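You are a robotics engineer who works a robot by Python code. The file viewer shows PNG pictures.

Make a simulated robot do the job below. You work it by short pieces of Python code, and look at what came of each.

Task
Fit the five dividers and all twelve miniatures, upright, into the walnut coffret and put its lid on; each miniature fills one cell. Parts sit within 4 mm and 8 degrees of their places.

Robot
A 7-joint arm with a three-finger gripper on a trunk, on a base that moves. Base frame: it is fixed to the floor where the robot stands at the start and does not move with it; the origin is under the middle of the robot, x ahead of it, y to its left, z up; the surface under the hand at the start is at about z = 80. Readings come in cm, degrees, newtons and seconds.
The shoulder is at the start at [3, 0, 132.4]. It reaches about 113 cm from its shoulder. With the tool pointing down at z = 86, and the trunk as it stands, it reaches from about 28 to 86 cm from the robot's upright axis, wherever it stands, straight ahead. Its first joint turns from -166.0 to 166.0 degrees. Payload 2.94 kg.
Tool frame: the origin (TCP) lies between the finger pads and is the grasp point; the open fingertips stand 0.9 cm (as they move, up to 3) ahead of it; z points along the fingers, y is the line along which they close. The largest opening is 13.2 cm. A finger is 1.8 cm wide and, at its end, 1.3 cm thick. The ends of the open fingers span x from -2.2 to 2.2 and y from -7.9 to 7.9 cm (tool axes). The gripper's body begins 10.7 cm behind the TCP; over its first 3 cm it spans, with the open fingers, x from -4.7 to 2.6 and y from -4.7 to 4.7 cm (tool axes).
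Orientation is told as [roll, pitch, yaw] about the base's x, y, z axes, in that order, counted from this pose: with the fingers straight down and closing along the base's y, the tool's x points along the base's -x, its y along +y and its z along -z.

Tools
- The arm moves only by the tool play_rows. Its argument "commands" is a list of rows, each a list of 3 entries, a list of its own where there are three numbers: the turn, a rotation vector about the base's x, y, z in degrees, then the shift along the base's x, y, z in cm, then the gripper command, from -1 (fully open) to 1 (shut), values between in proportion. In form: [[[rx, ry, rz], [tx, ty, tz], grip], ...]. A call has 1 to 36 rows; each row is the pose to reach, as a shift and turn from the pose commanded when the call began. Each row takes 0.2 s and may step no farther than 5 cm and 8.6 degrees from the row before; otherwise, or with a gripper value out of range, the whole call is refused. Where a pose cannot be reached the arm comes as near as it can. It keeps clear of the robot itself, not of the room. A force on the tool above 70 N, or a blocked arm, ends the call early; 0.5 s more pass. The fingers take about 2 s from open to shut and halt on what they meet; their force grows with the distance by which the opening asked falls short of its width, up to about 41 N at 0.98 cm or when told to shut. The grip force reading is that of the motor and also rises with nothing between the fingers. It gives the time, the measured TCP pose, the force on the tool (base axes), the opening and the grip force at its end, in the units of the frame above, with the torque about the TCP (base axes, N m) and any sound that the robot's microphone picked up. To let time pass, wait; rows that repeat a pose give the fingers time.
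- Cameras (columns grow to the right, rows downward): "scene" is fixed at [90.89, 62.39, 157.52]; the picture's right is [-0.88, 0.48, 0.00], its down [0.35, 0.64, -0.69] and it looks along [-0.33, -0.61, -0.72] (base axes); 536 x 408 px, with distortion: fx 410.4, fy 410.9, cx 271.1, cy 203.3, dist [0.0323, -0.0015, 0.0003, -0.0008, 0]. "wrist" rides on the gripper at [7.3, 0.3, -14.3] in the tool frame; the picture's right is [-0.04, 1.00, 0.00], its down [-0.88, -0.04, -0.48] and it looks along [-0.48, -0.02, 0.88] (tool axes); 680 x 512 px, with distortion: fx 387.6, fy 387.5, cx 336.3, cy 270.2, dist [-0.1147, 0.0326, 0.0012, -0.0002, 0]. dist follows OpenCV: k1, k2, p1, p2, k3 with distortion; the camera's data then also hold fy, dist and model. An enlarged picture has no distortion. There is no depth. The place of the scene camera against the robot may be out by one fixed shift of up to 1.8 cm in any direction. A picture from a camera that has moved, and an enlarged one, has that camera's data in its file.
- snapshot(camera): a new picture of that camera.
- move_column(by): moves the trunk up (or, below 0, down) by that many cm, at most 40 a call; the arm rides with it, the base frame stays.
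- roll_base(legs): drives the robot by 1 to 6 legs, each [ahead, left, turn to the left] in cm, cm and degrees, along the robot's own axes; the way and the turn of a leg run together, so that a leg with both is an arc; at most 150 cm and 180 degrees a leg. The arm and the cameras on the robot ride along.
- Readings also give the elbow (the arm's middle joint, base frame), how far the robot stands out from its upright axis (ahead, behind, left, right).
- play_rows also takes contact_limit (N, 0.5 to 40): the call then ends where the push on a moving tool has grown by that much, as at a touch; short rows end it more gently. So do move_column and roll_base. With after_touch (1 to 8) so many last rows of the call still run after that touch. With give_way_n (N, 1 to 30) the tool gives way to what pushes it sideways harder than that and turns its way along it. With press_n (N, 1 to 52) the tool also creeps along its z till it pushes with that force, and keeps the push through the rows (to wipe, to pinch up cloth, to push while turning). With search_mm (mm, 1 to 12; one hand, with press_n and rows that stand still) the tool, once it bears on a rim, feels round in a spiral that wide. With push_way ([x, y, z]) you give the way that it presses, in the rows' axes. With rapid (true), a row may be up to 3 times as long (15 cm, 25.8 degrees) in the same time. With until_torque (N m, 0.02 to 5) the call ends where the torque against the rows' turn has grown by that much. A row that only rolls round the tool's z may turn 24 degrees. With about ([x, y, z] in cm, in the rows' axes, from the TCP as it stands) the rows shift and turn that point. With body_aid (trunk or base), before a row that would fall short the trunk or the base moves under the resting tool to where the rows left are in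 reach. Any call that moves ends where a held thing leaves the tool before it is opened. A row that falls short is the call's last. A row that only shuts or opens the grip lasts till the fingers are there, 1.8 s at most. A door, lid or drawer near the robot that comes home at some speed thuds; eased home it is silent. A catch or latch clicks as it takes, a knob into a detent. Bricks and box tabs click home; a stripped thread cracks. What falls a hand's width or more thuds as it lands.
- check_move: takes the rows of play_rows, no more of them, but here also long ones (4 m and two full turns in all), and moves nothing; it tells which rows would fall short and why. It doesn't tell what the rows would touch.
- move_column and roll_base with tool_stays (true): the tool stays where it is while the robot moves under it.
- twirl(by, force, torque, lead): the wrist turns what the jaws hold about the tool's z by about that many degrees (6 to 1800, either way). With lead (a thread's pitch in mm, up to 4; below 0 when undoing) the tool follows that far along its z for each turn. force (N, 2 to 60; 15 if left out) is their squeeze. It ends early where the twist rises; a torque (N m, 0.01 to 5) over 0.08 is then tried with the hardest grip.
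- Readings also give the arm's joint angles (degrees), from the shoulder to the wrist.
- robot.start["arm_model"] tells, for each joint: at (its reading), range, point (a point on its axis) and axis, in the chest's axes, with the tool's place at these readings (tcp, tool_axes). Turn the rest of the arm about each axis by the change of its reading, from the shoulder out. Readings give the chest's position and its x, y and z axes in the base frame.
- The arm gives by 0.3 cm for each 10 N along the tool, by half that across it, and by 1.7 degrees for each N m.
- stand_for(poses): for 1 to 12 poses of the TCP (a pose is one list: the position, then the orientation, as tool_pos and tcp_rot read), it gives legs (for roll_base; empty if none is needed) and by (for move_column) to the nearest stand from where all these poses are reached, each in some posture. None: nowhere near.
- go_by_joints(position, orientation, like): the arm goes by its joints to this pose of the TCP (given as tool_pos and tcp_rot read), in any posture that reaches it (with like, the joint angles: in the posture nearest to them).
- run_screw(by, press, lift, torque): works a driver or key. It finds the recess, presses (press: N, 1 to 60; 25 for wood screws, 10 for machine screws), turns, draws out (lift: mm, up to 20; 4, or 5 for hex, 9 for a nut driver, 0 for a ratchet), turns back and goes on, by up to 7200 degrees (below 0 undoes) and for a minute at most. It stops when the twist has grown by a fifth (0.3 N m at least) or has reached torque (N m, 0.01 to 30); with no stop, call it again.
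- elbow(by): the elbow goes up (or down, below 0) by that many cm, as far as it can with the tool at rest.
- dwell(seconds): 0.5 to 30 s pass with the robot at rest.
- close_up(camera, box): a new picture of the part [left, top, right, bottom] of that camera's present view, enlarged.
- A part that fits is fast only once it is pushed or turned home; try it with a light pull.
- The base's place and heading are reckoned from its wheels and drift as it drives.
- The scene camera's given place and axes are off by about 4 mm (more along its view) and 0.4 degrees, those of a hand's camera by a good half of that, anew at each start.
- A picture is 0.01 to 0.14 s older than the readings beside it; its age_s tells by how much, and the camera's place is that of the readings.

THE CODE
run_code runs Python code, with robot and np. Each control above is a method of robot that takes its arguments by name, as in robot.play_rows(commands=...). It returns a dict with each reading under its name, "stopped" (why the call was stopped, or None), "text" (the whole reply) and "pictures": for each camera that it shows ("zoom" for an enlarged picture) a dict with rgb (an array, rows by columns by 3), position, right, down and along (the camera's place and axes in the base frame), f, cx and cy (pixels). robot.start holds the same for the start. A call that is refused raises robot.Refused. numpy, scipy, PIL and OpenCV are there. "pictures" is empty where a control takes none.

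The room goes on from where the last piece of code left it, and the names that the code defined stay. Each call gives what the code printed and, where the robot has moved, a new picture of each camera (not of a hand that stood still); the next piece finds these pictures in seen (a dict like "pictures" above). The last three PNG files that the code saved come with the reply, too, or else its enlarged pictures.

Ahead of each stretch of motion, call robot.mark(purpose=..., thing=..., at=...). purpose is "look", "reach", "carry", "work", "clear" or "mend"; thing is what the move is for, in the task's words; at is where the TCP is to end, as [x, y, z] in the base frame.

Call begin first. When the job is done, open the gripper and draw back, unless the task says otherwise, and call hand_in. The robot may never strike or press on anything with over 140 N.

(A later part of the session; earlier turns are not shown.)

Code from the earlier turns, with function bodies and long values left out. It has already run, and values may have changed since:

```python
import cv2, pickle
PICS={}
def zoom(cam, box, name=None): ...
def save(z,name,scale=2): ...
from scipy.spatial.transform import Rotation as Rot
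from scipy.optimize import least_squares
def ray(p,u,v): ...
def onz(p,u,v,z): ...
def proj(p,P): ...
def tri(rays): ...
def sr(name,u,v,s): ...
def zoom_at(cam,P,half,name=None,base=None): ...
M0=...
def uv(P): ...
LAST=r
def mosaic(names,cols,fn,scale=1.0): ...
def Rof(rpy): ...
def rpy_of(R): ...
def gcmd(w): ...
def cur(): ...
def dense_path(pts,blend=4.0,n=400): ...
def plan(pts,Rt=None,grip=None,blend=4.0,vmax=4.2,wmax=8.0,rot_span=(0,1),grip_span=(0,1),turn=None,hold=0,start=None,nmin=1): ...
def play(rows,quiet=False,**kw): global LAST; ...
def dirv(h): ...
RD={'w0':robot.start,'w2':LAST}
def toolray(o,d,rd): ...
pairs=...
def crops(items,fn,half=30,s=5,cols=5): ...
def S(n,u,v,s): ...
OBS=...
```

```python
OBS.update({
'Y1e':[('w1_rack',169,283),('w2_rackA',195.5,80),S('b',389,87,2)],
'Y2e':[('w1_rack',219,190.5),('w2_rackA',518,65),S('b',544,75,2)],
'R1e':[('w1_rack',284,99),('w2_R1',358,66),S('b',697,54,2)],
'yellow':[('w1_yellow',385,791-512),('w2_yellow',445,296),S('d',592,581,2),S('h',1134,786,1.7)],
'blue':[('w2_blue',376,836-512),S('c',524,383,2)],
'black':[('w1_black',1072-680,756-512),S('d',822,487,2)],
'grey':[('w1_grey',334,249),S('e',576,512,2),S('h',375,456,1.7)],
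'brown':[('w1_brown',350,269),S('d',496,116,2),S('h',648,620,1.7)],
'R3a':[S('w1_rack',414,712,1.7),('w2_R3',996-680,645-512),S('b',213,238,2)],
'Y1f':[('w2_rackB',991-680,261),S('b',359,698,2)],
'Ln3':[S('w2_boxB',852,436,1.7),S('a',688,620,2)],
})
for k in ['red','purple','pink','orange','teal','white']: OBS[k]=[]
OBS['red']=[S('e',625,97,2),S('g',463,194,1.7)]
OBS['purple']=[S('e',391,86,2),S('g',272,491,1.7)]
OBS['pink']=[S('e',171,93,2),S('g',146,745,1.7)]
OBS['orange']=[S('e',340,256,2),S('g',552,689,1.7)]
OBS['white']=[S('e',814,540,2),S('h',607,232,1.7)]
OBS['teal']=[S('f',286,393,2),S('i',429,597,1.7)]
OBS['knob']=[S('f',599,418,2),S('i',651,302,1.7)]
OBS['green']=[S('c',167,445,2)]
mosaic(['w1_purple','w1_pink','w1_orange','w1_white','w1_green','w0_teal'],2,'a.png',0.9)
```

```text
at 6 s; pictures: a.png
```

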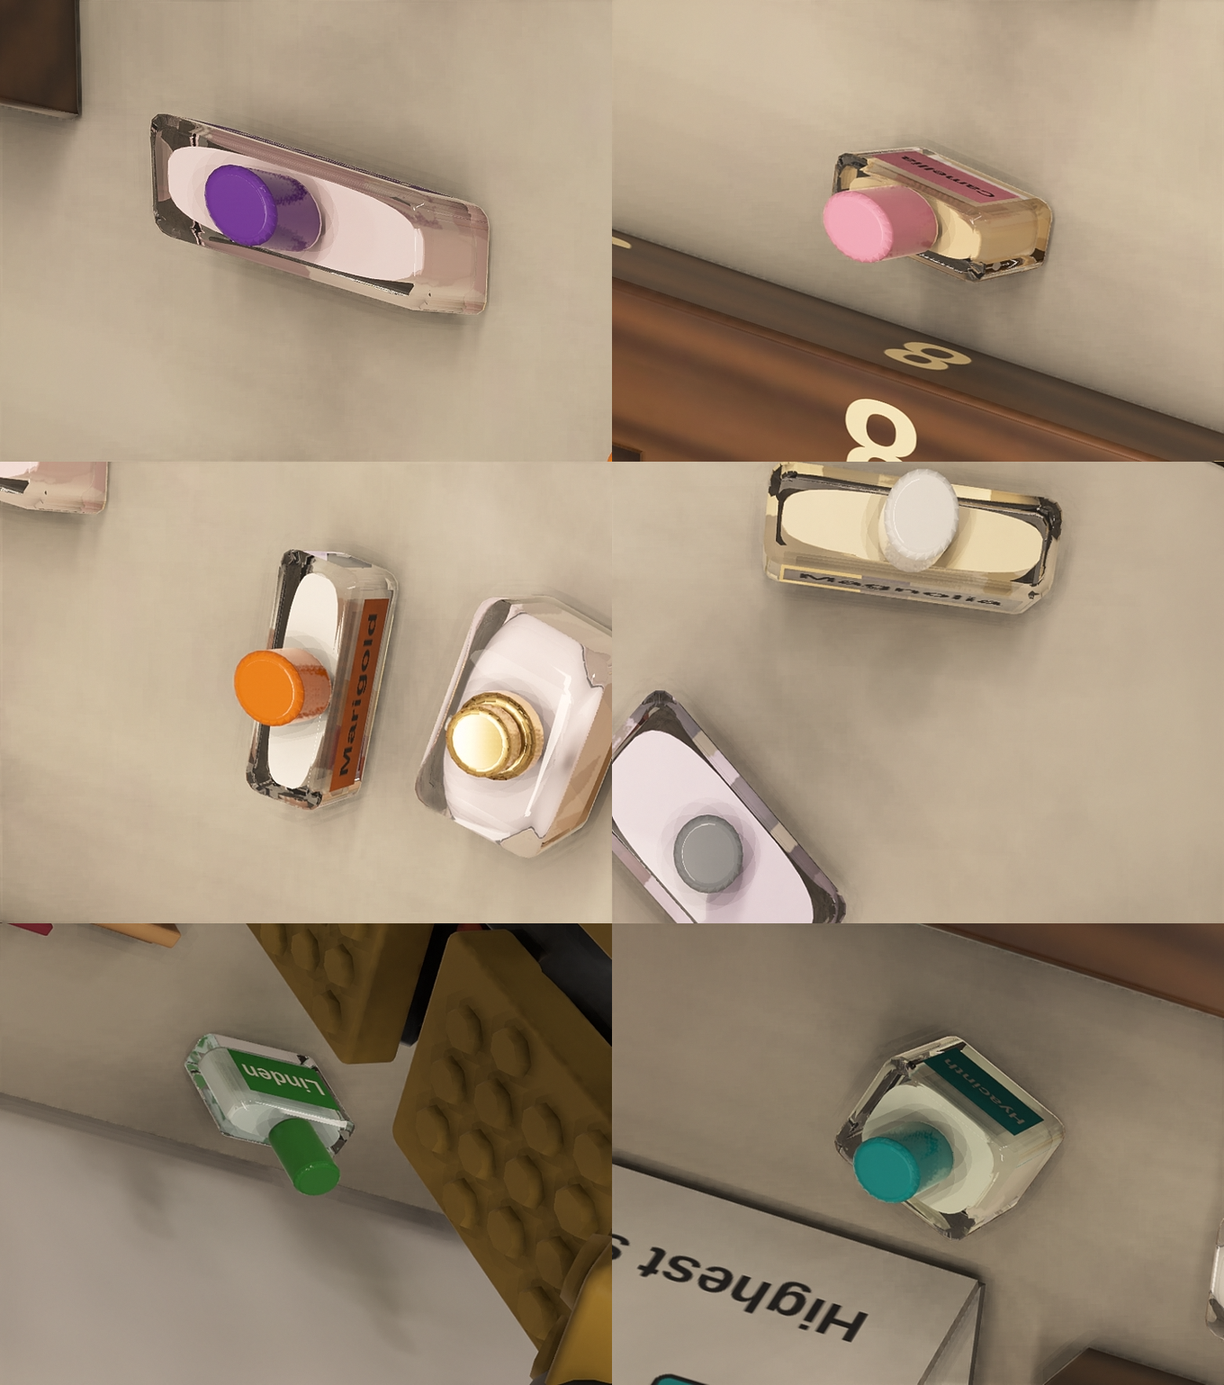

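```python
OBS['purple'].append(S('w1_purple',241,205,.9)); OBS['pink'].append(S('w1_pink',857-612,226,.9))
OBS['orange'].append(S('w1_orange',268,687-460.8,.9)); OBS['white'].append(S('w1_white',921-612,516-460.8,.9))
OBS['green'].append(S('w1_green',315,1175-921.6,.9)); OBS['teal'].append(S('w0_teal',886-612,1170-921.6,.9))
def view_of(n):
    if n in ('g','h','i'): return 'w0'
    if n[0]=='w': return n.split('_')[0]
    return 'scene'
def camM(p):
    M=np.array([p['right'],p['down'],p['along']],float).T
    u,_,vt=np.linalg.svd(M); return u@vt
CAL={'w':np.zeros(6),'s':np.zeros(6),'drift':np.zeros(3),'v':{}}
def corr(p,view,C=None):
    C=C or CAL
    M=camM(p); o=np.array(p['position'],float)
    x=C['s'] if view=='scene' else C['w']
    o=o+M@x[:3]; M=M@Rot.from_rotvec(np.radians(x[3:])).as_matrix()
    if view in C['v']:
        x=C['v'][view]; o=o+x[:3]; M=Rot.from_rotvec(np.radians(x[3:])).as_matrix()@M
    if view=='w0':
        Rz=Rot.from_euler('z',C['drift'][2],degrees=True).as_matrix(); o=Rz@o+np.r_[C['drift'][:2],0]; M=Rz@M
    q=dict(p); q['position']=o; q['right'],q['down'],q['along']=M.T
    return q
def PC(n,C=None): return corr(PICS[n],view_of(n),C)
CAPS=['red','purple','pink','orange','grey','white','brown','yellow','teal','black','blue','green']
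def BA(sv=(0.03,0.04),extra=None,verbose=True):
    keys=[k for k in OBS if len(OBS[k])>=2]
    views=sorted({view_of(o[0]) for k in keys for o in OBS[k]}-{'scene'})
    P0=np.array([tri([ray(PICS[n],u,v) for n,u,v in OBS[k]])[0] for k in keys])
    def unpack(x):
        C={'w':x[:6],'s':x[6:12],'drift':x[12:15],'v':{v:x[15+6*i:21+6*i] for i,v in enumerate(views)}}
        return C,dict(zip(keys,x[15+6*len(views):].reshape(-1,3)))
    def res(x,detail=False):
        C,P=unpack(x); r=[]; cache={}; D=[]
        for k in keys:
            for n,u,v in OBS[k]:
                if n not in cache: cache[n]=PC(n,C)
                e=proj(cache[n],P[k])[0]-[u,v]; r+=list(e/1.3); D.append((k,n,e))
        if detail: return D
        r+=list(C['w']/[.25,.25,.25,.25,.25,.25])+list(C['s']/[1,1,1,.4,.4,.4])+list(C['drift']/[.5,.5,.3])
        for v in views: r+=list(C['v'][v]/np.r_[[sv[0]]*3,[sv[1]]*3])
        zc=np.array([P[k][2] for k in CAPS if k in P]); r+=list((zc-zc.mean())/0.03)
        zc=np.array([P[k][2] for k in ('C1','C2','C3','C4','Ln1','Ln2','Ln3') if k in P]); r+=list((zc-zc.mean())/0.02)
        zc=np.array([P[k][2] for k in ('Y1e','Y2e','Y1f') if k in P]); r+=list((zc-zc.mean())/0.02)
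        if extra: r+=list(extra(C,P))
        return np.array(r)
    x0=np.r_[np.zeros(15+6*len(views)),P0.ravel()]
    s=least_squares(res,x0,loss='soft_l1',f_scale=2)
    C,P=unpack(s.x); cov=np.linalg.inv(s.jac.T@s.jac); sd=np.sqrt(np.diag(cov))
    if verbose:
        print('w',C['w'],'sd',sd[:6]); print('s',C['s'],'drift',C['drift']); 
        for v in views: print(v,C['v'][v])
        D=res(s.x,True); print('rms',np.sqrt(np.mean([d[2]**2 for d in D])),'worst',[(d[0],d[1],d[2]) for d in sorted(D,key=lambda d:-np.abs(d[2]).max())[:4]])
    return C,P
CAL,PT=BA()
for k,v in PT.items(): print(k,v,uv(v))
```

```text
w [-0.12 -0.07 -0.09 -0.19  0.18  0.  ] sd [0.13 0.15 0.23 0.09 0.12 0.18]
s [ 0.3  -0.05  1.44  0.03  0.06  0.17] drift [-0.12 -0.31 -0.03]
w0 [-0.   -0.    0.    0.02 -0.01  0.  ]
w1 [-0.    0.   -0.   -0.01  0.    0.02]
w2 [ 0.   -0.    0.    0.    0.   -0.02]
rms 0.5334763677911009 worst [('yellow', 'h', array([ 2.75, -0.69])), ('brown', 'h', array([-1.13,  1.38])), ('yellow', 'd', array([-0.53,  1.37])), ('Ln1', 'w1_box', array([ 0.11, -1.36]))]
C1 [62.39 29.12 83.42] [47.55 49.79 83.42]
C2 [70.48 25.91 83.42] [56.25 49.75 83.42]
Ln1 [63.99 33.19 83.43] [47.56 54.17 83.43]
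Ln2 [66.28 39.01 83.43] [47.59 60.42 83.43]
Y1e [77.39  2.63 83.46] [71.14 30.56 83.46]
Y2e [73.09  4.51 83.46] [66.46 30.75 83.46]
R1e [68.93  6.68 84.29] [61.8  31.26 84.29]
yellow [63.94 18.21 85.29] [52.96 40.19 85.29]
blue [87.47 25.63 85.32] [72.19 55.65 85.32]
black [57.44 18.47 85.31] [46.81 38.07 85.31]
grey [53.67 -4.6  85.31] [51.68 15.21 85.31]
brown [58.47  3.38 85.31] [53.24 24.39 85.31]
R3a [84.01  6.12 84.34] [76.05 36.22 84.34]
Y1f [85.45 21.09 83.46] [71.95 50.69 83.46]
Ln3 [67.7  42.57 83.42] [47.61 64.26 83.42]
red [ 43.24 -20.37  85.31] [47.69 -3.27 85.31]
purple [ 49.37 -24.39  85.31] [54.86 -4.79 85.31]
pink [ 55.51 -27.49  85.3 ] [61.7  -5.45 85.3 ]
orange [ 54.46 -17.68  85.31] [57.17  3.31 85.31]
teal [ 46.32 -47.55  85.3 ] [ 60.43 -27.48  85.3 ]
white [48.45 -0.5  85.3 ] [45.32 17.13 85.3 ]
knob [ 38.51 -38.58  86.78] [ 49.89 -21.96  86.78]
green [96.29 22.61 85.3 ] [81.5  56.04 85.3 ]
at 6 s; pictures: none, as the robot has not moved
```

```python
TS=[]
def addT(rd,p):
    R=Rof(rd['tcp_rot']); TS.append((R.T@(np.array(p['position'])-np.array(rd['tool_pos'])),R.T@camM(p)))
for n in ('w0','w1','w2'): addT(RD[n],PICS[n])
def Tnom():
    return np.mean([t[0] for t in TS],0), Rot.from_matrix([t[1] for t in TS]).mean().as_matrix()
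print([t[0] for t in TS],Tnom())
def handpose(p):
    t,M=Tnom(); R=camM(p)@M.T; return np.array(p['position'])-R@t,R
def toolcam(n,C=None):
    p=PICS[n]; q=corr(p,'wx',C); o,R=handpose(p); q=dict(q)
    q['position']=R.T@(q['position']-o)
    for k in ('right','down','along'): q[k]=R.T@q[k]
    return q
def pl(cam,u,v,ax,val):
    o,d=ray(cam,u,v); return o+d*(val-o[ax])/d[ax]
print(handpose(PICS['w2'])[0],rpy_of(handpose(PICS['w2'])[1]))
tc=toolcam('w2_fing')
for nm,(u,v,x) in {'R+2.2':(652,124,2.2),'R+.4':(654,394,0.4),'R-.4':(656,497,-0.4),'L+.9':(288,334,0.9),'L-.9':(306,590,-0.9)}.items():
    print(nm,pl(tc,*S('',u,v,1.7)[1:],0,x),pl(tc,*S('',u,v,1.7)[1:],2,3.0))
tc=toolcam('w1_rack')
for nm,(u,v,x) in {'R+2.2':(800,92,2.2),'R+.4':(770,297,0.4),'R-.4':(752,378,-0.4),'R-2.2':(727,560,-2.2)}.items():
    print('open',nm,pl(tc,*S('',u,v,1.7)[1:],1,6.6))
save(PICS['w1_fL'],'a.png',1.7)
z=83.46
for nm,(n,u,v) in {'Y1e':('w2_rackA',195.5,79),'s1a':('w2_rackA',206,403),'s1b':('w2_rackA',207,428),'s2a':S('w2_fing',528,201,1.7),'s2b':S('w2_fing',530,246,1.7),'s3a':S('w2_fing',539,531,1.7),'s3b':S('w2_fing',540,572,1.7),'Y1f':('w2_rackB',311,261),'thL':('w2_rackA',193,380),'thR':('w2_rackA',217,380),'Y2e':('w2_rackA',518,64),'Y2s1a':('w2_rackA',499,444),'Y2s1b':('w2_rackA',498,476)}.items():
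    P=onz(PC(n),u,v,z); print(nm,P,'along',round((P-PT['Y1e'])@dirv(66.4),3),'across',round((P-PT['Y1e'])@dirv(156.4),3))
```

```text
[array([  7.22,   0.24, -14.41]), array([  7.29,   0.19, -14.41]), array([  7.38,   0.41, -14.41])] (array([  7.3 ,   0.28, -14.41]), array([[-0.04, -0.88, -0.48],
       [ 1.  , -0.04, -0.02],
       [ 0.  , -0.48,  0.88]]))
[81.14 10.44 96.98] [-0.19  0.01 66.48]
R+2.2 [2.2  1.07 2.46] [2.03 1.1  3.  ]
R+.4 [0.4  1.06 2.4 ] [0.15 1.1  3.  ]
R-.4 [-0.4   1.08  2.53] [-0.62  1.1   3.  ]
L+.9 [ 0.9  -1.31  2.45] [ 0.69 -1.36  3.  ]
L-.9 [-0.9  -1.31  2.33] [-1.23 -1.37  3.  ]
open R+2.2 [2.08 6.6  0.78]
open R+.4 [0.26 6.6  0.7 ]
open R-.4 [-0.57  6.6   0.8 ]
open R-2.2 [-2.42  6.6   0.69]
Y1e [77.38  2.62 83.46] along -0.015 across -0.001
s1a [79.15  6.65 83.46] along 4.389 across -0.003
s1b [79.29  7.   83.46] along 4.761 across -0.0
s2a [81.65 12.37 83.46] along 10.632 across -0.005
s2b [81.84 12.83 83.46] along 11.127 across 0.0
s3a [83.18 15.88 83.46] along 14.462 across -0.003
s3b [83.39 16.35 83.46] along 14.972 across -0.007
Y1f [85.45 21.09 83.46] along 20.141 across 0.001
thL [79.18  6.26 83.46] along 4.043 across -0.196
thR [78.84  6.42 83.46] along 4.058 across 0.182
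Y2e [73.09  4.5  83.46] along -0.013 across 4.685
Y2s1a [75.18  9.26 83.46] along 5.189 across 4.669
Y2s1b [75.37  9.71 83.46] along 5.677 across 4.677
at 6 s; pictures: a.png
```

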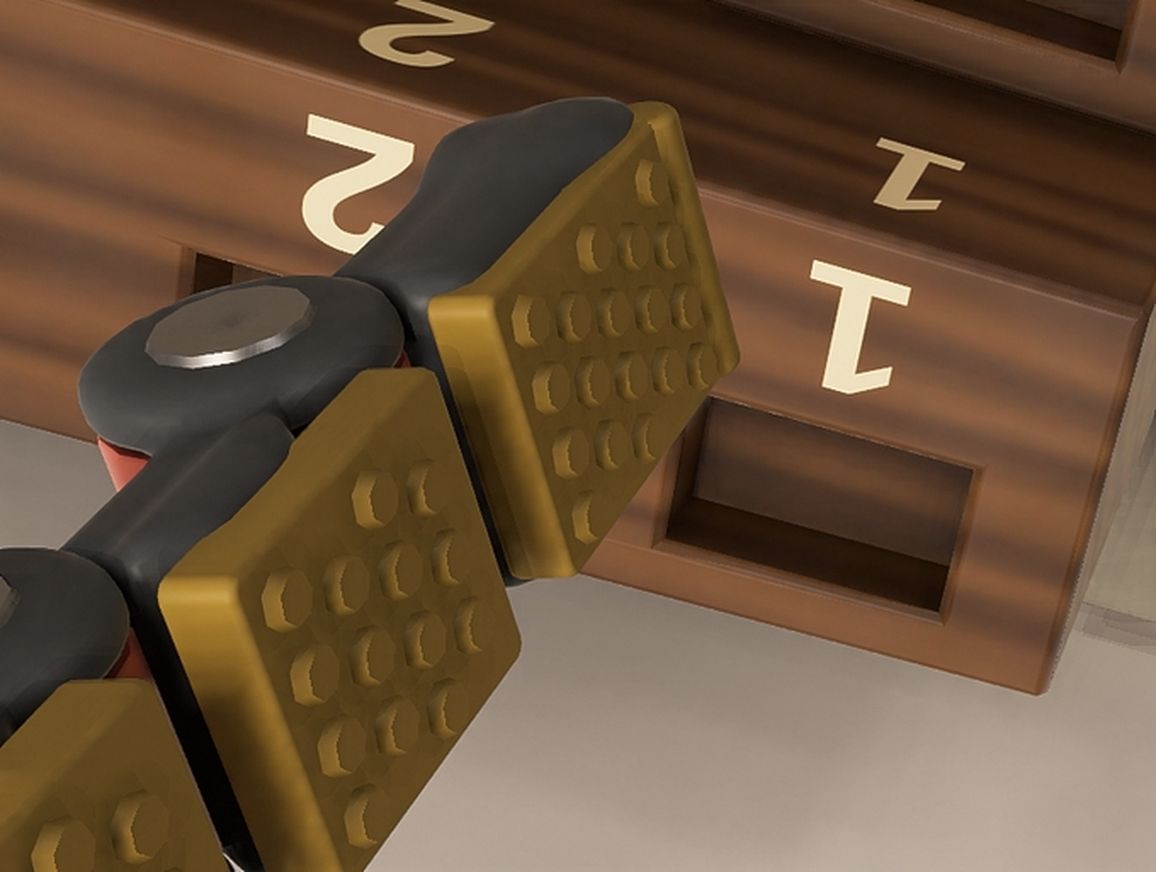

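```python
FING=[('w1_rack',(800,92),(2.2,6.6)),('w1_rack',(770,297),(.4,6.6)),('w1_rack',(752,378),(-.4,6.6)),('w1_rack',(727,560),(-2.2,6.6)),('w1_fL',(677,102),(.9,-6.6)),('w1_fL',(741,364),(-.9,-6.6))]
FING2=[((652,124),(2.2,1.2)),((654,394),(.4,1.2)),((656,497),(-.4,1.2)),((288,334),(.9,-1.2)),((306,590),(-.9,-1.2))]
def fing_res(C,P,show=False):
    r=[];E=[]
    for n,(u,v),(x,y) in FING:
        Q=pl(toolcam(n,C),*S('',u,v,1.7)[1:],2,0.86); E.append(Q[:2]-[x,y])
    E=np.array(E); 
    r+=[E[:4,0].mean()/0.06,E[4:,0].mean()/0.08,E[:4,1].mean()/0.06,E[4:,1].mean()/0.06]
    tc=toolcam('w2_fing',C); Q=np.array([pl(tc,*S('',u,v,1.7)[1:],0,x) for (u,v),(x,y) in FING2])
    r+=[(Q[:3,1].mean()+Q[3:,1].mean())/2/0.03]
    if show: print(E,Q)
    return r
CAL,PT=BA(extra=fing_res); fing_res(CAL,PT,True)
for k in ('C1','C2','Y1e','Y1f','yellow'): print(k,PT[k])
zr=PT['C1'][2]
pts={'C1':S('w2_boxA',1033,309,1.7),'C2':S('w2_boxA',280,355,1.7),'C3':S('w2_boxB',758,724,1.7),
'n1a':S('w2_boxA',932,611,1.7),'n1b':S('w2_boxA',916,652,1.7),'n2a':S('w2_boxB',927,222,1.7),'n2b':S('w2_boxB',913,260,1.7),'n3a':S('w2_boxB',852,436,1.7),'n3b':S('w2_boxB',842,466,1.7),
'e1a':S('w2_boxA',555,340,1.7),'e1b':S('w2_boxA',605,337,1.7),'e2a':S('w2_boxA',750,327,1.7),'e2b':S('w2_boxA',798,324,1.7),'elin':S('w2_boxA',680,345,1.7),'slin':S('w2_boxA',298,362,1.7),
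'f2b':S('w2_boxB',567,733,1.7),'f2a':S('w2_boxB',527,735,1.7),'rimN':S('w2_boxA',1083,274,1.7),'rimF':S('w2_boxA',246,324,1.7),'rimN3':S('w2_boxB',778,743,1.7),
'w1 C1':S('w1_box',694,156,1.7),'w1 C2':S('w1_box',416,548,1.7),'w1 C4':S('w1_box',1148,814,1.7),'w1 n1a':S('w1_box',872,233,1.7),'w1 n1b':S('w1_box',894,243,1.7),'w1 n2a':S('w1_box',1115,334,1.7),'w1 n2b':S('w1_box',1134,342,1.7),
'w1 f1a':S('w1_box',583,610,1.7),'w1 f1b':S('w1_box',605,618,1.7),'w1 f2a':S('w1_box',812,693,1.7),'w1 f2b':S('w1_box',832,701,1.7),'w1 f3a':S('w1_box',948,743,1.7),'w1 f3b':S('w1_box',967,750,1.7),
'w1 e2b':S('w1_box',606,283,1.7),'w1 e2a':S('w1_box',586,311,1.7),'w1 e1b':S('w1_box',533,385,1.7),'w1 e1a':S('w1_box',513,412,1.7)}
Q={k:onz(PC(n),u,v,zr) for k,(n,u,v) in pts.items()}
d=Q['C3']-Q['C1']; hd=np.degrees(np.arctan2(d[1],d[0])); print('heading',hd)
d2=Q['w1 C4']-Q['w1 C2']; print(np.degrees(np.arctan2(d2[1],d2[0])))
for k,P in Q.items(): print(k,P,round((P-Q['C1'])@dirv(hd),2),round((P-Q['C1'])@dirv(hd-90),2))
```

```text
w [ 0.02 -0.28  0.23 -0.19  0.11  0.06] sd [0.04 0.05 0.09 0.09 0.1  0.14]
s [0.33 0.19 1.97 0.04 0.08 0.25] drift [-0.12 -0.24 -0.04]
w0 [-0.   -0.    0.    0.02 -0.01  0.  ]
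w1 [-0.   -0.01 -0.01 -0.03  0.01  0.02]
w2 [ 0.01  0.01  0.01  0.01  0.   -0.03]
rms 0.5314030734102692 worst [('yellow', 'h', array([ 2.78, -0.67])), ('brown', 'h', array([-1.01,  1.41])), ('yellow', 'd', array([-0.59,  1.37])), ('Ln1', 'w1_box', array([ 0.06, -1.37]))]
[[ 0.   -0.01]
 [-0.01  0.02]
 [ 0.01 -0.02]
 [-0.06  0.02]
 [ 0.   -0.01]
 [-0.03 -0.04]] [[ 2.2   1.2   2.92]
 [ 0.4   1.18  2.85]
 [-0.4   1.19  2.97]
 [ 0.9  -1.2   2.91]
 [-0.9  -1.2   2.77]]
C1 [62.37 29.08 83.14]
C2 [70.43 25.88 83.14]
Y1e [77.27  2.68 83.2 ]
Y1f [85.33 21.05 83.2 ]
yellow [63.9  18.21 85.01]
heading 68.55828147935848
68.70584712418996
C1 [62.37 29.09 83.14] 0.0 0.0
C2 [70.43 25.87 83.14] -0.05 8.68
C3 [69.76 47.89 83.14] 20.2 -0.0
n1a [63.95 33.14 83.14] 4.35 -0.02
n1b [64.2  33.72 83.14] 4.98 0.01
n2a [66.25 38.92 83.14] 10.57 0.01
n2b [66.5  39.53 83.14] 11.22 0.03
n3a [67.68 42.48 83.14] 14.4 0.05
n3b [67.88 43.   83.14] 14.97 0.05
e1a [67.47 27.08 83.14] -0.01 5.48
e1b [66.93 27.29 83.14] -0.0 4.9
e2a [65.38 27.9  83.14] -0.01 3.24
e2b [64.87 28.1  83.14] -0.01 2.69
elin [66.16 27.79 83.14] 0.18 4.0
slin [70.26 26.06 83.14] 0.06 8.45
f2b [72.25 46.89 83.14] 20.19 2.69
f2a [72.78 46.69 83.14] 20.19 3.25
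rimN [61.8  28.85 83.14] -0.44 -0.44
rimF [70.69 25.27 83.14] -0.51 9.14
rimN3 [69.56 48.44 83.14] 20.64 -0.38
w1 C1 [62.35 29.06 83.14] -0.03 -0.01
w1 C2 [70.42 25.91 83.14] -0.01 8.65
w1 C4 [77.77 44.76 83.14] 20.22 8.6
w1 n1a [64.01 33.16 83.14] 4.39 0.04
w1 n1b [64.23 33.68 83.14] 4.96 0.05
w1 n2a [66.3  38.97 83.14] 10.63 0.05
w1 n2b [66.49 39.43 83.14] 11.13 0.05
w1 f1a [72.04 30.   83.14] 4.38 8.67
w1 f1b [72.25 30.54 83.14] 4.97 8.67
w1 f2a [74.3  35.79 83.14] 10.6 8.65
w1 f2b [74.52 36.32 83.14] 11.17 8.66
w1 f3a [75.7  39.36 83.14] 14.44 8.65
w1 f3b [75.9  39.87 83.14] 14.98 8.65
w1 e2b [64.8  28.15 83.14] 0.01 2.61
w1 e2a [65.37 27.92 83.14] 0.01 3.21
w1 e1b [66.88 27.32 83.14] 0.01 4.85
w1 e1a [67.45 27.08 83.14] -0.01 5.46
at 6 s; pictures: none, as the robot has not moved
```

```python
print('rail',tri([ray(PC('w2_rackA'),157,97),ray(PC('b'),*S('',373,128,2)[1:])]), tri([ray(PC('w2_rackA'),234,94),ray(PC('b'),*S('',416,126,2)[1:])]))
BOX={'o':Q['C1'].copy(),'h':68.6}
def cur():
    p=LAST['pictures'].get('wrist')
    if p is None: p=robot.snapshot(camera='wrist')['pictures']['wrist']
    return handpose(p)
_play=play
def play(rows,quiet=False,**kw):
    r=_play(rows,quiet,**kw)
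    if 'wrist' in r['pictures']:
        addT(r,r['pictures']['wrist'])
        o,R=handpose(r['pictures']['wrist'])
        if not quiet: print('    hand',o,rpy_of(R))
    return r
d=PT['Y1f']-PT['Y1e']; hY=np.degrees(np.arctan2(d[1],d[0])); print(hY)
g=PT['Y1e']+8.5*dirv(hY); g[2]=84.65
rail=tri([ray(PC('w2_rackA'),234,94),ray(PC('b'),*S('',416,126,2)[1:])])[0][2]
assert rail<81.4
robot.mark(purpose='reach',thing='long divider',at=list(g))
r=play(plan([g],Rof([0,0,hY]),grip=gcmd(1.8),vmax=3.2,hold=1)); print(g)
```

```text
rail (array([77.93,  2.53, 81.39]), [0.058975802685636854, 0.05897580268563583]) (array([76.78,  3.03, 81.32]), [0.008531601498681983, 0.008531601498674784])
66.31345280523114
t 7.7 pos [80.63, 10.64, 84.92] rot [0.0, 0.2, 66.5] F [0.2, -0.6, 0.3] T [0.0, 0.03, 0.01] gap 1.87 gf 0.0 j [11.3, 50.5, 30.1, 70.2, -0.3, 28.9, -77.4]  
    ["joints allow a turn about the tool's z of: [250.0, -90.0]"]
[80.69 10.46 84.65]
at 8 s; pictures: scene, wrist
```

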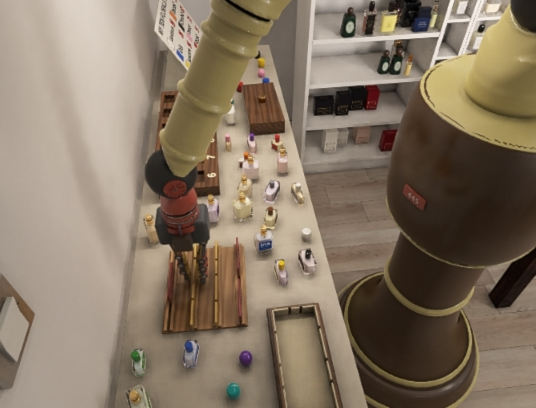

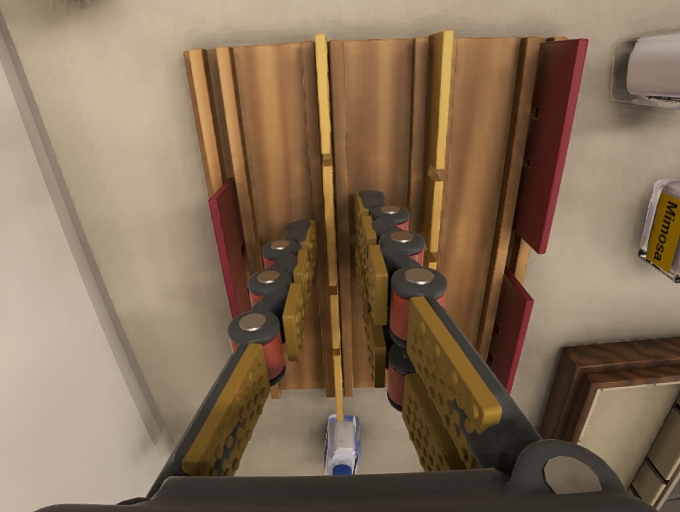

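```python
def snap(name=None):
    r=robot.snapshot(camera='wrist'); p=r['pictures']['wrist']
    if name: PICS[name]=p
    return p
def cur(): return handpose(snap())
def play(rows,quiet=False,**kw):
    r=_play(rows,quiet,**kw)
    p=snap(); o,R=handpose(p)
    if not quiet: print('    hand',o,rpy_of(R))
    return r
p=snap('w3'); print(handpose(seen['wrist'])[0],handpose(p)[0],rpy_of(handpose(p)[1]))
print(robot.snapshot(camera='wrist')['text'])
zoom('wrist',[270,10,390,110],'w3_A');zoom('wrist',[275,140,395,280],'w3_B');zoom('wrist',[280,330,400,440],'w3_C');zoom('wrist',[470,30,620,270],'w3_R1')
mosaic(['w3_A','w3_B','w3_C','w3_R1'],2,'a.png')
zoom('wrist',[180,160,290,370],'w3_R3'); zoom('wrist',[560,330,680,420],'w3_box'); zoom('wrist',[470,260,570,400],'w3_R2');zoom('wrist',[400,15,500,200],'w3_Y2')
mosaic(['w3_R3','w3_box','w3_R2','w3_Y2'],2,'b.png')
```

```text
[80.5  10.51 84.94] [80.5  10.51 84.94] [ 0.07  0.14 66.44]
taken
at 8 s; pictures: a.png, b.png
```

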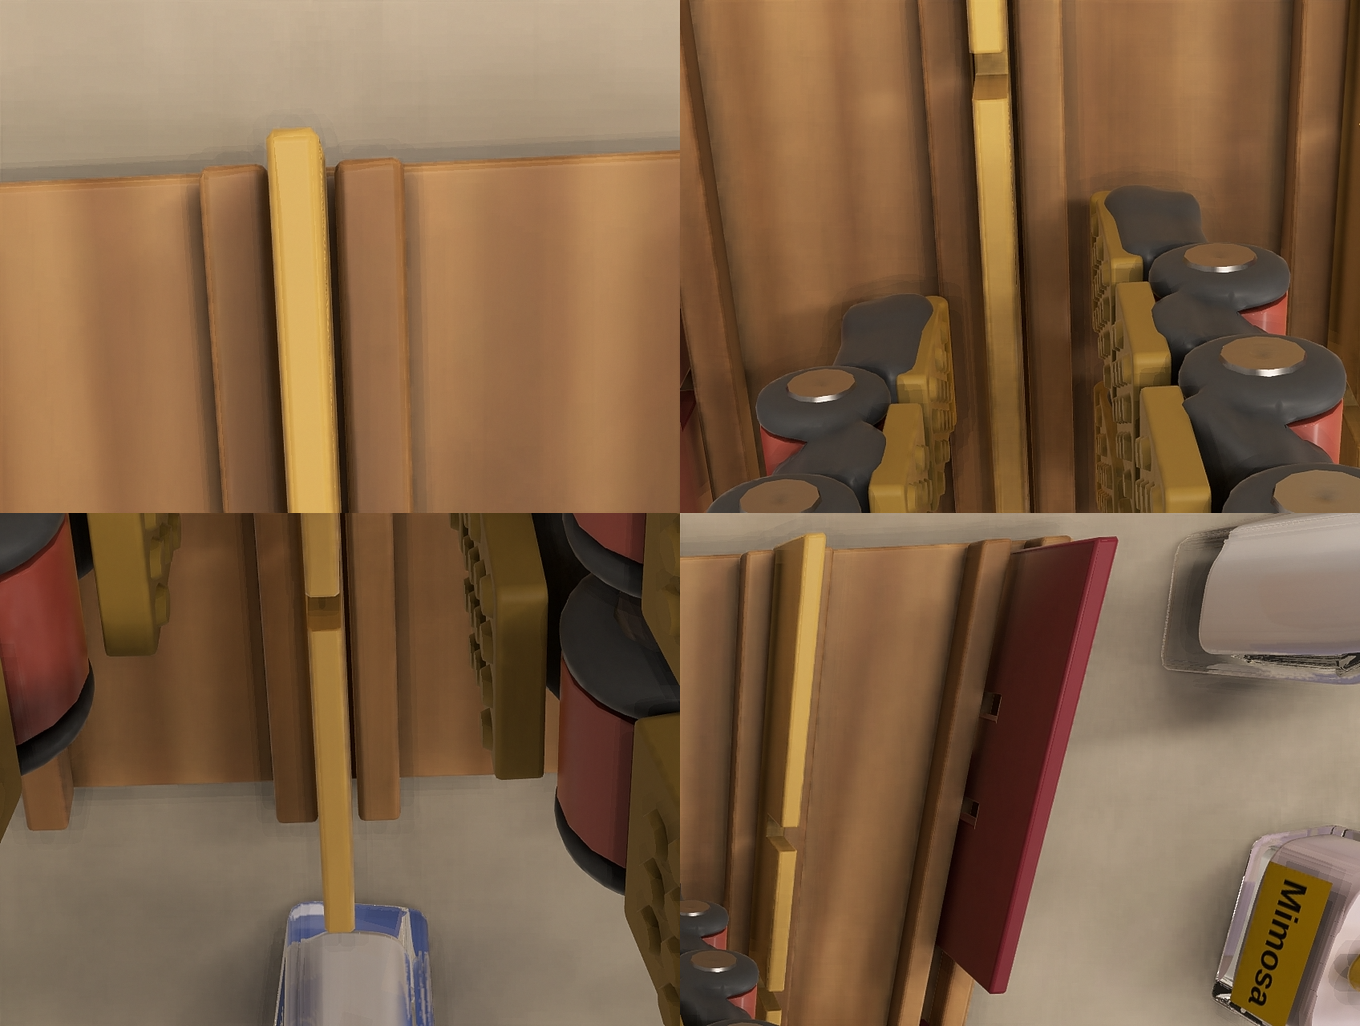

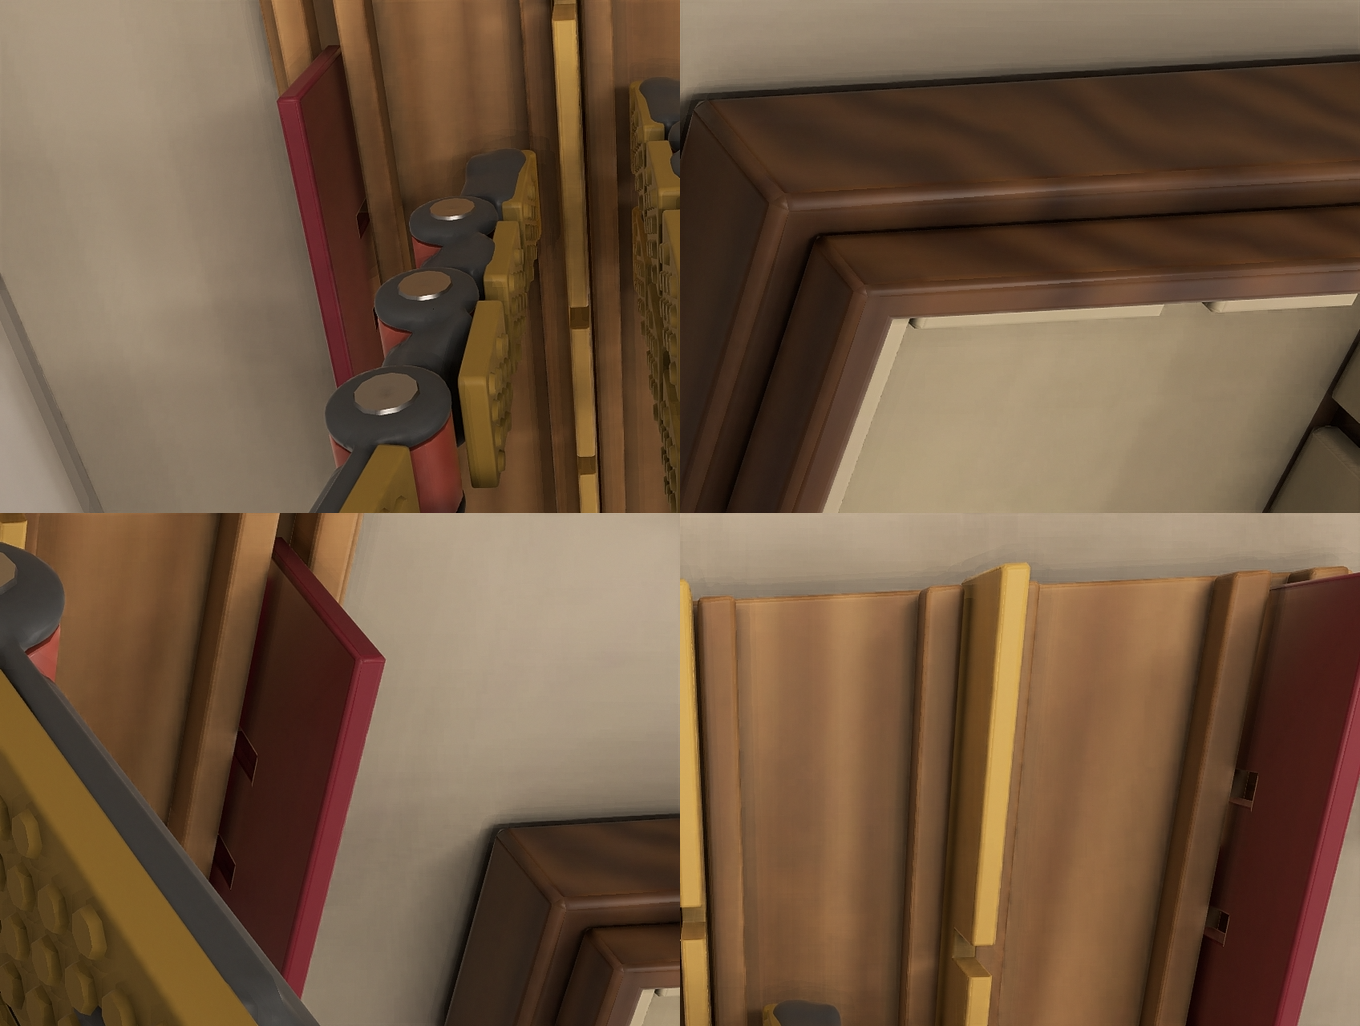

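```python
OBS['Y1e'].append(('w3_A',293,130)); OBS['Y1f'].append(('w3_C',341,932-512))
OBS['R1e'].append(('w3_R1',1108-680,540-512)); OBS['Y2e'].append(('w3_Y2',1016-680,565-512))
OBS['C2'].append(('w3_box',891-680,319)); OBS['R3a'].append(('w3_R3',289,98))
CAL,PT=BA(extra=fing_res); fing_res(CAL,PT,True)
for k in ('C1','C2','Y1e','Y1f','Y2e','R1e','R3a','yellow'): print(k,PT[k])
o,R=cur()
for k in ('Y1e','Y1f'): print(k,R.T@(PT[k]-o))
tc=toolcam('w3_A'); print(pl(tc,293,130,2,o[2]-PT['Y1e'][2]), pl(toolcam('w3_C'),341,420,2,o[2]-PT['Y1e'][2]))
```

```text
w [ 0.03 -0.26  0.25 -0.15  0.07  0.07] sd [0.04 0.05 0.09 0.08 0.09 0.14]
s [0.27 0.25 2.01 0.07 0.11 0.26] drift [-0.13 -0.24 -0.05]
w0 [-0.   -0.    0.01  0.02 -0.01  0.  ]
w1 [-0.   -0.01 -0.02 -0.03  0.01  0.01]
w2 [ 0.01 -0.02  0.01  0.    0.   -0.04]
w3 [-0.01  0.03 -0.    0.   -0.01  0.02]
rms 0.5880599841726087 worst [('yellow', 'h', array([ 3.13, -0.57])), ('R3a', 'w2_R3', array([-0.47, -1.66])), ('brown', 'h', array([-0.87,  1.49])), ('R3a', 'w3_R3', array([0.16, 1.47]))]
[[-0.01 -0.01]
 [-0.02  0.01]
 [ 0.01 -0.03]
 [-0.07  0.01]
 [-0.   -0.01]
 [-0.03 -0.03]] [[ 2.2   1.2   2.89]
 [ 0.4   1.18  2.83]
 [-0.4   1.19  2.96]
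 [ 0.9  -1.2   2.89]
 [-0.9  -1.2   2.76]]
C1 [62.39 29.07 83.11]
C2 [70.45 25.87 83.11]
Y1e [77.28  2.64 83.15]
Y1f [85.34 21.03 83.14]
Y2e [73.01  4.53 83.15]
R1e [68.86  6.71 84.03]
R3a [83.89  6.09 83.99]
yellow [63.91 18.2  84.98]
Y1e [ 8.5  -0.19  1.82]
Y1f [-11.57  -0.23   1.77]
[ 8.53 -0.21  1.8 ] [-11.57  -0.25   1.8 ]
at 8 s; pictures: none, as the robot has not moved
```

```python
o,R=cur()
dl=R@np.array([0,-0.22,0]); dl[2]=-0.32
robot.mark(purpose='reach',thing='long divider',at=list(o+dl))
rows=[[[0,0,-0.1],list(map(float,dl)),gcmd(1.4)],[[0,0,-0.1],list(map(float,dl)),gcmd(1.0)],[[0,0,-0.1],list(map(float,dl)),1.0]]
r=play(rows); print(o+dl)
snap('w4')
zoom('wrist',[270,10,390,110],'w4_A');zoom('wrist',[275,140,395,280],'w4_B');zoom('wrist',[280,330,400,440],'w4_C');zoom('wrist',[275,180,395,270],'w4_D')
mosaic(['w4_A','w4_B','w4_C','w4_D'],2,'a.png')
```

```text
t 10.3 pos [80.81, 10.43, 84.71] rot [0.1, 0.2, 66.5] F [0.2, 0.0, 0.3] T [0.0, -0.01, 0.04] gap 0.41 gf 38.7 j [11.4, 51.0, 29.9, 69.6, -0.3, 29.3, -77.5]  
    ['mean force: [-0.1, 0.3, 0.22]', "joints allow a turn about the tool's z of: [250.0, -90.0]"]
    hand [80.79 10.52 84.54] [ 0.13  0.18 66.45]
[80.71 10.43 84.62]
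at 10 s; pictures: scene, wrist, a.png
```

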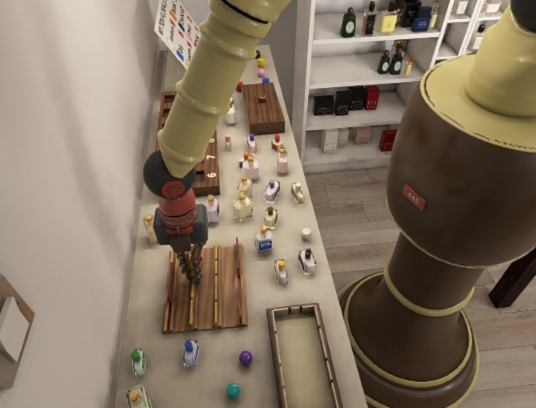

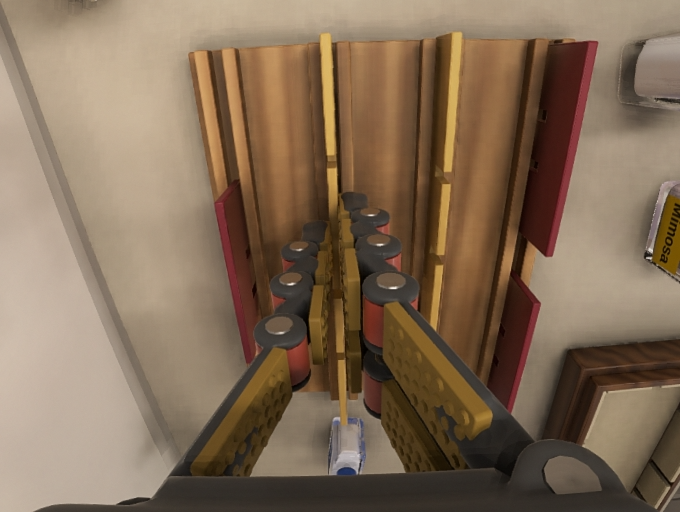

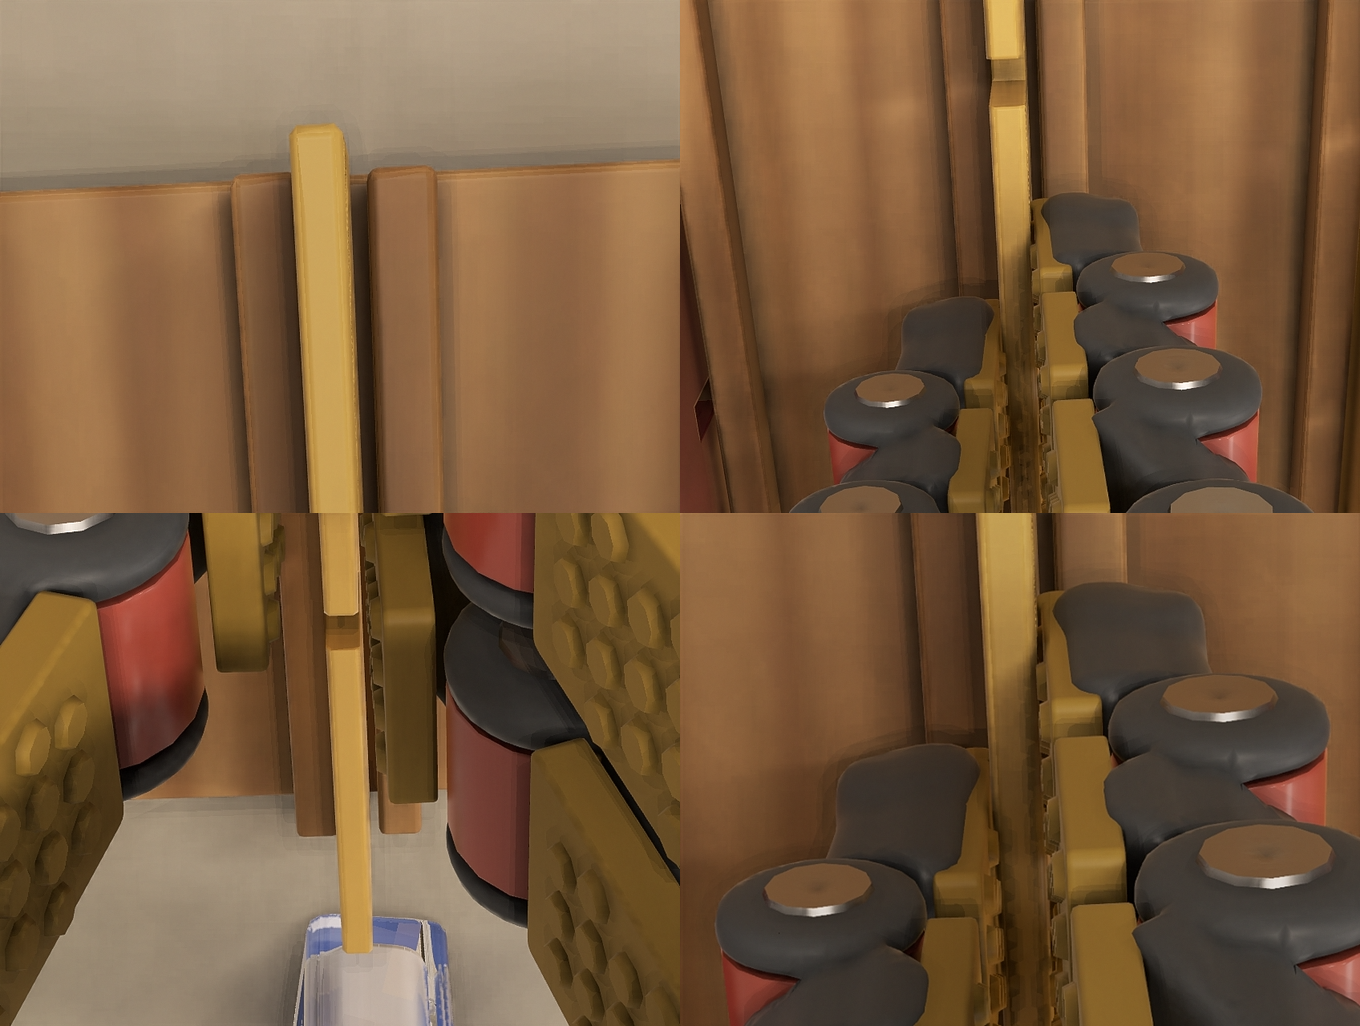

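```python
zt=84.6-83.15
A=pl(toolcam('w4_A'),316,126,2,zt); B=pl(toolcam('w4_C'),357,953-512,2,zt); print(A,B,np.linalg.norm(A-B))
tc=toolcam('w4_D'); print('tips',pl(tc,1040-680,593-512,0,2.2),pl(tc,988-680,748-512,0,0.9))
BOX['o']=PT['C1'].copy()
def bx(a,b,z=None):
    P=BOX['o']+a*dirv(BOX['h'])+b*dirv(BOX['h']-90)
    if z is not None: P[2]=z
    return P
def tobx(P):
    P=np.array(P); return np.array([(P-BOX['o'])@dirv(BOX['h']),(P-BOX['o'])@dirv(BOX['h']-90),P[2]])
mid=(A+B)/2
Rt=Rof([0,0,BOX['h']])
hov=bx(10.11,5.18)-Rt@np.r_[mid[:2],0]; hov[2]=88.5
o,R=cur()
robot.mark(purpose='carry',thing='long divider',at=list(np.r_[hov[:2],84.7]))
rows=plan([o+[0,0,7.5],hov+[0,0,3.5],hov],Rt,blend=[3.5,3.0],vmax=3.6,rot_span=(0.2,0.8),hold=1)
print(len(rows),robot.check_move(commands=rows)['text'])
r=play(rows); print(hov)
```

```text
[ 8.52 -0.03  1.45] [-11.56  -0.04   1.45] 20.085052688379342
tips [2.2  0.2  2.63] [ 0.9  -0.28  2.68]
13 every row is in reach
t 13.0 pos [70.58, 35.25, 88.38] rot [-0.1, -0.3, 68.1] F [-1.0, -0.4, -0.5] T [0.03, 0.02, 0.02] gap 0.41 gf 37.9 j [-12.7, 35.7, 37.8, 86.5, 0.5, 19.5, -55.8]  
    ["joints allow a turn about the tool's z of: [220.0, -110.0]"]
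    hand [70.3  35.28 88.4 ] [-0.01 -0.21 68.08]
[70.31 35.19 88.5 ]
at 13 s; pictures: scene, wrist
```

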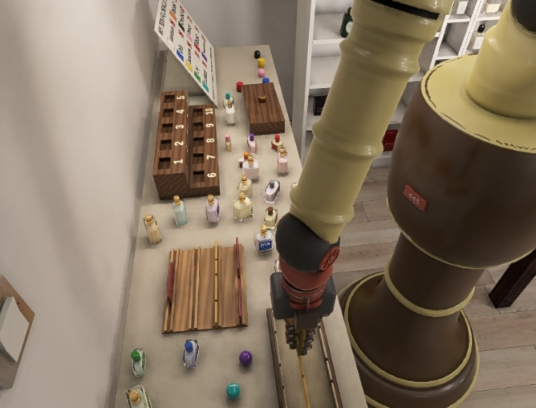

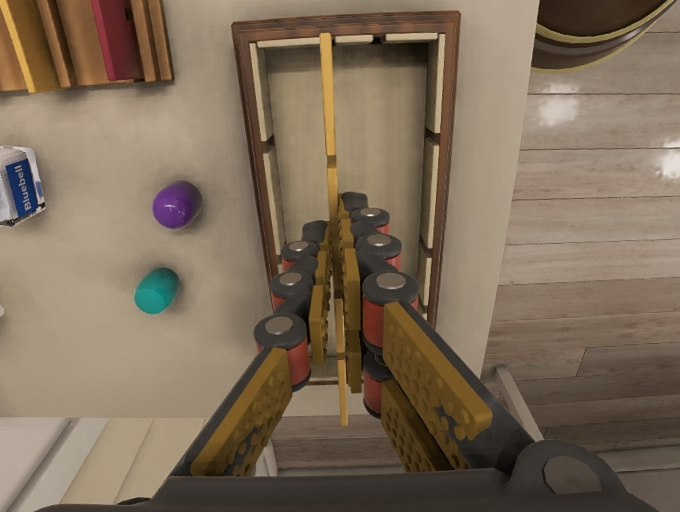

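```python
snap('w5')
zoom('wrist',[225,0,345,90],'w5_A');zoom('wrist',[345,0,465,90],'w5_B');zoom('wrist',[285,345,399,431],'w5_C');zoom('wrist',[270,0,384,86],'w5_D')
mosaic(['w5_A','w5_B','w5_C','w5_D'],2,'a.png')
zoom('wrist',[225,110,345,200],'w5_E');zoom('wrist',[370,110,490,200],'w5_F');zoom('wrist',[370,230,490,320],'w5_G');zoom('wrist',[0,130,120,240],'w5_blue')
mosaic(['w5_E','w5_F','w5_G','w5_blue'],2,'b.png')
save(zoom('scene',[265,335,355,408],'s5'),'c.png',2)
```

```text
at 13 s; pictures: a.png, b.png, c.png
```

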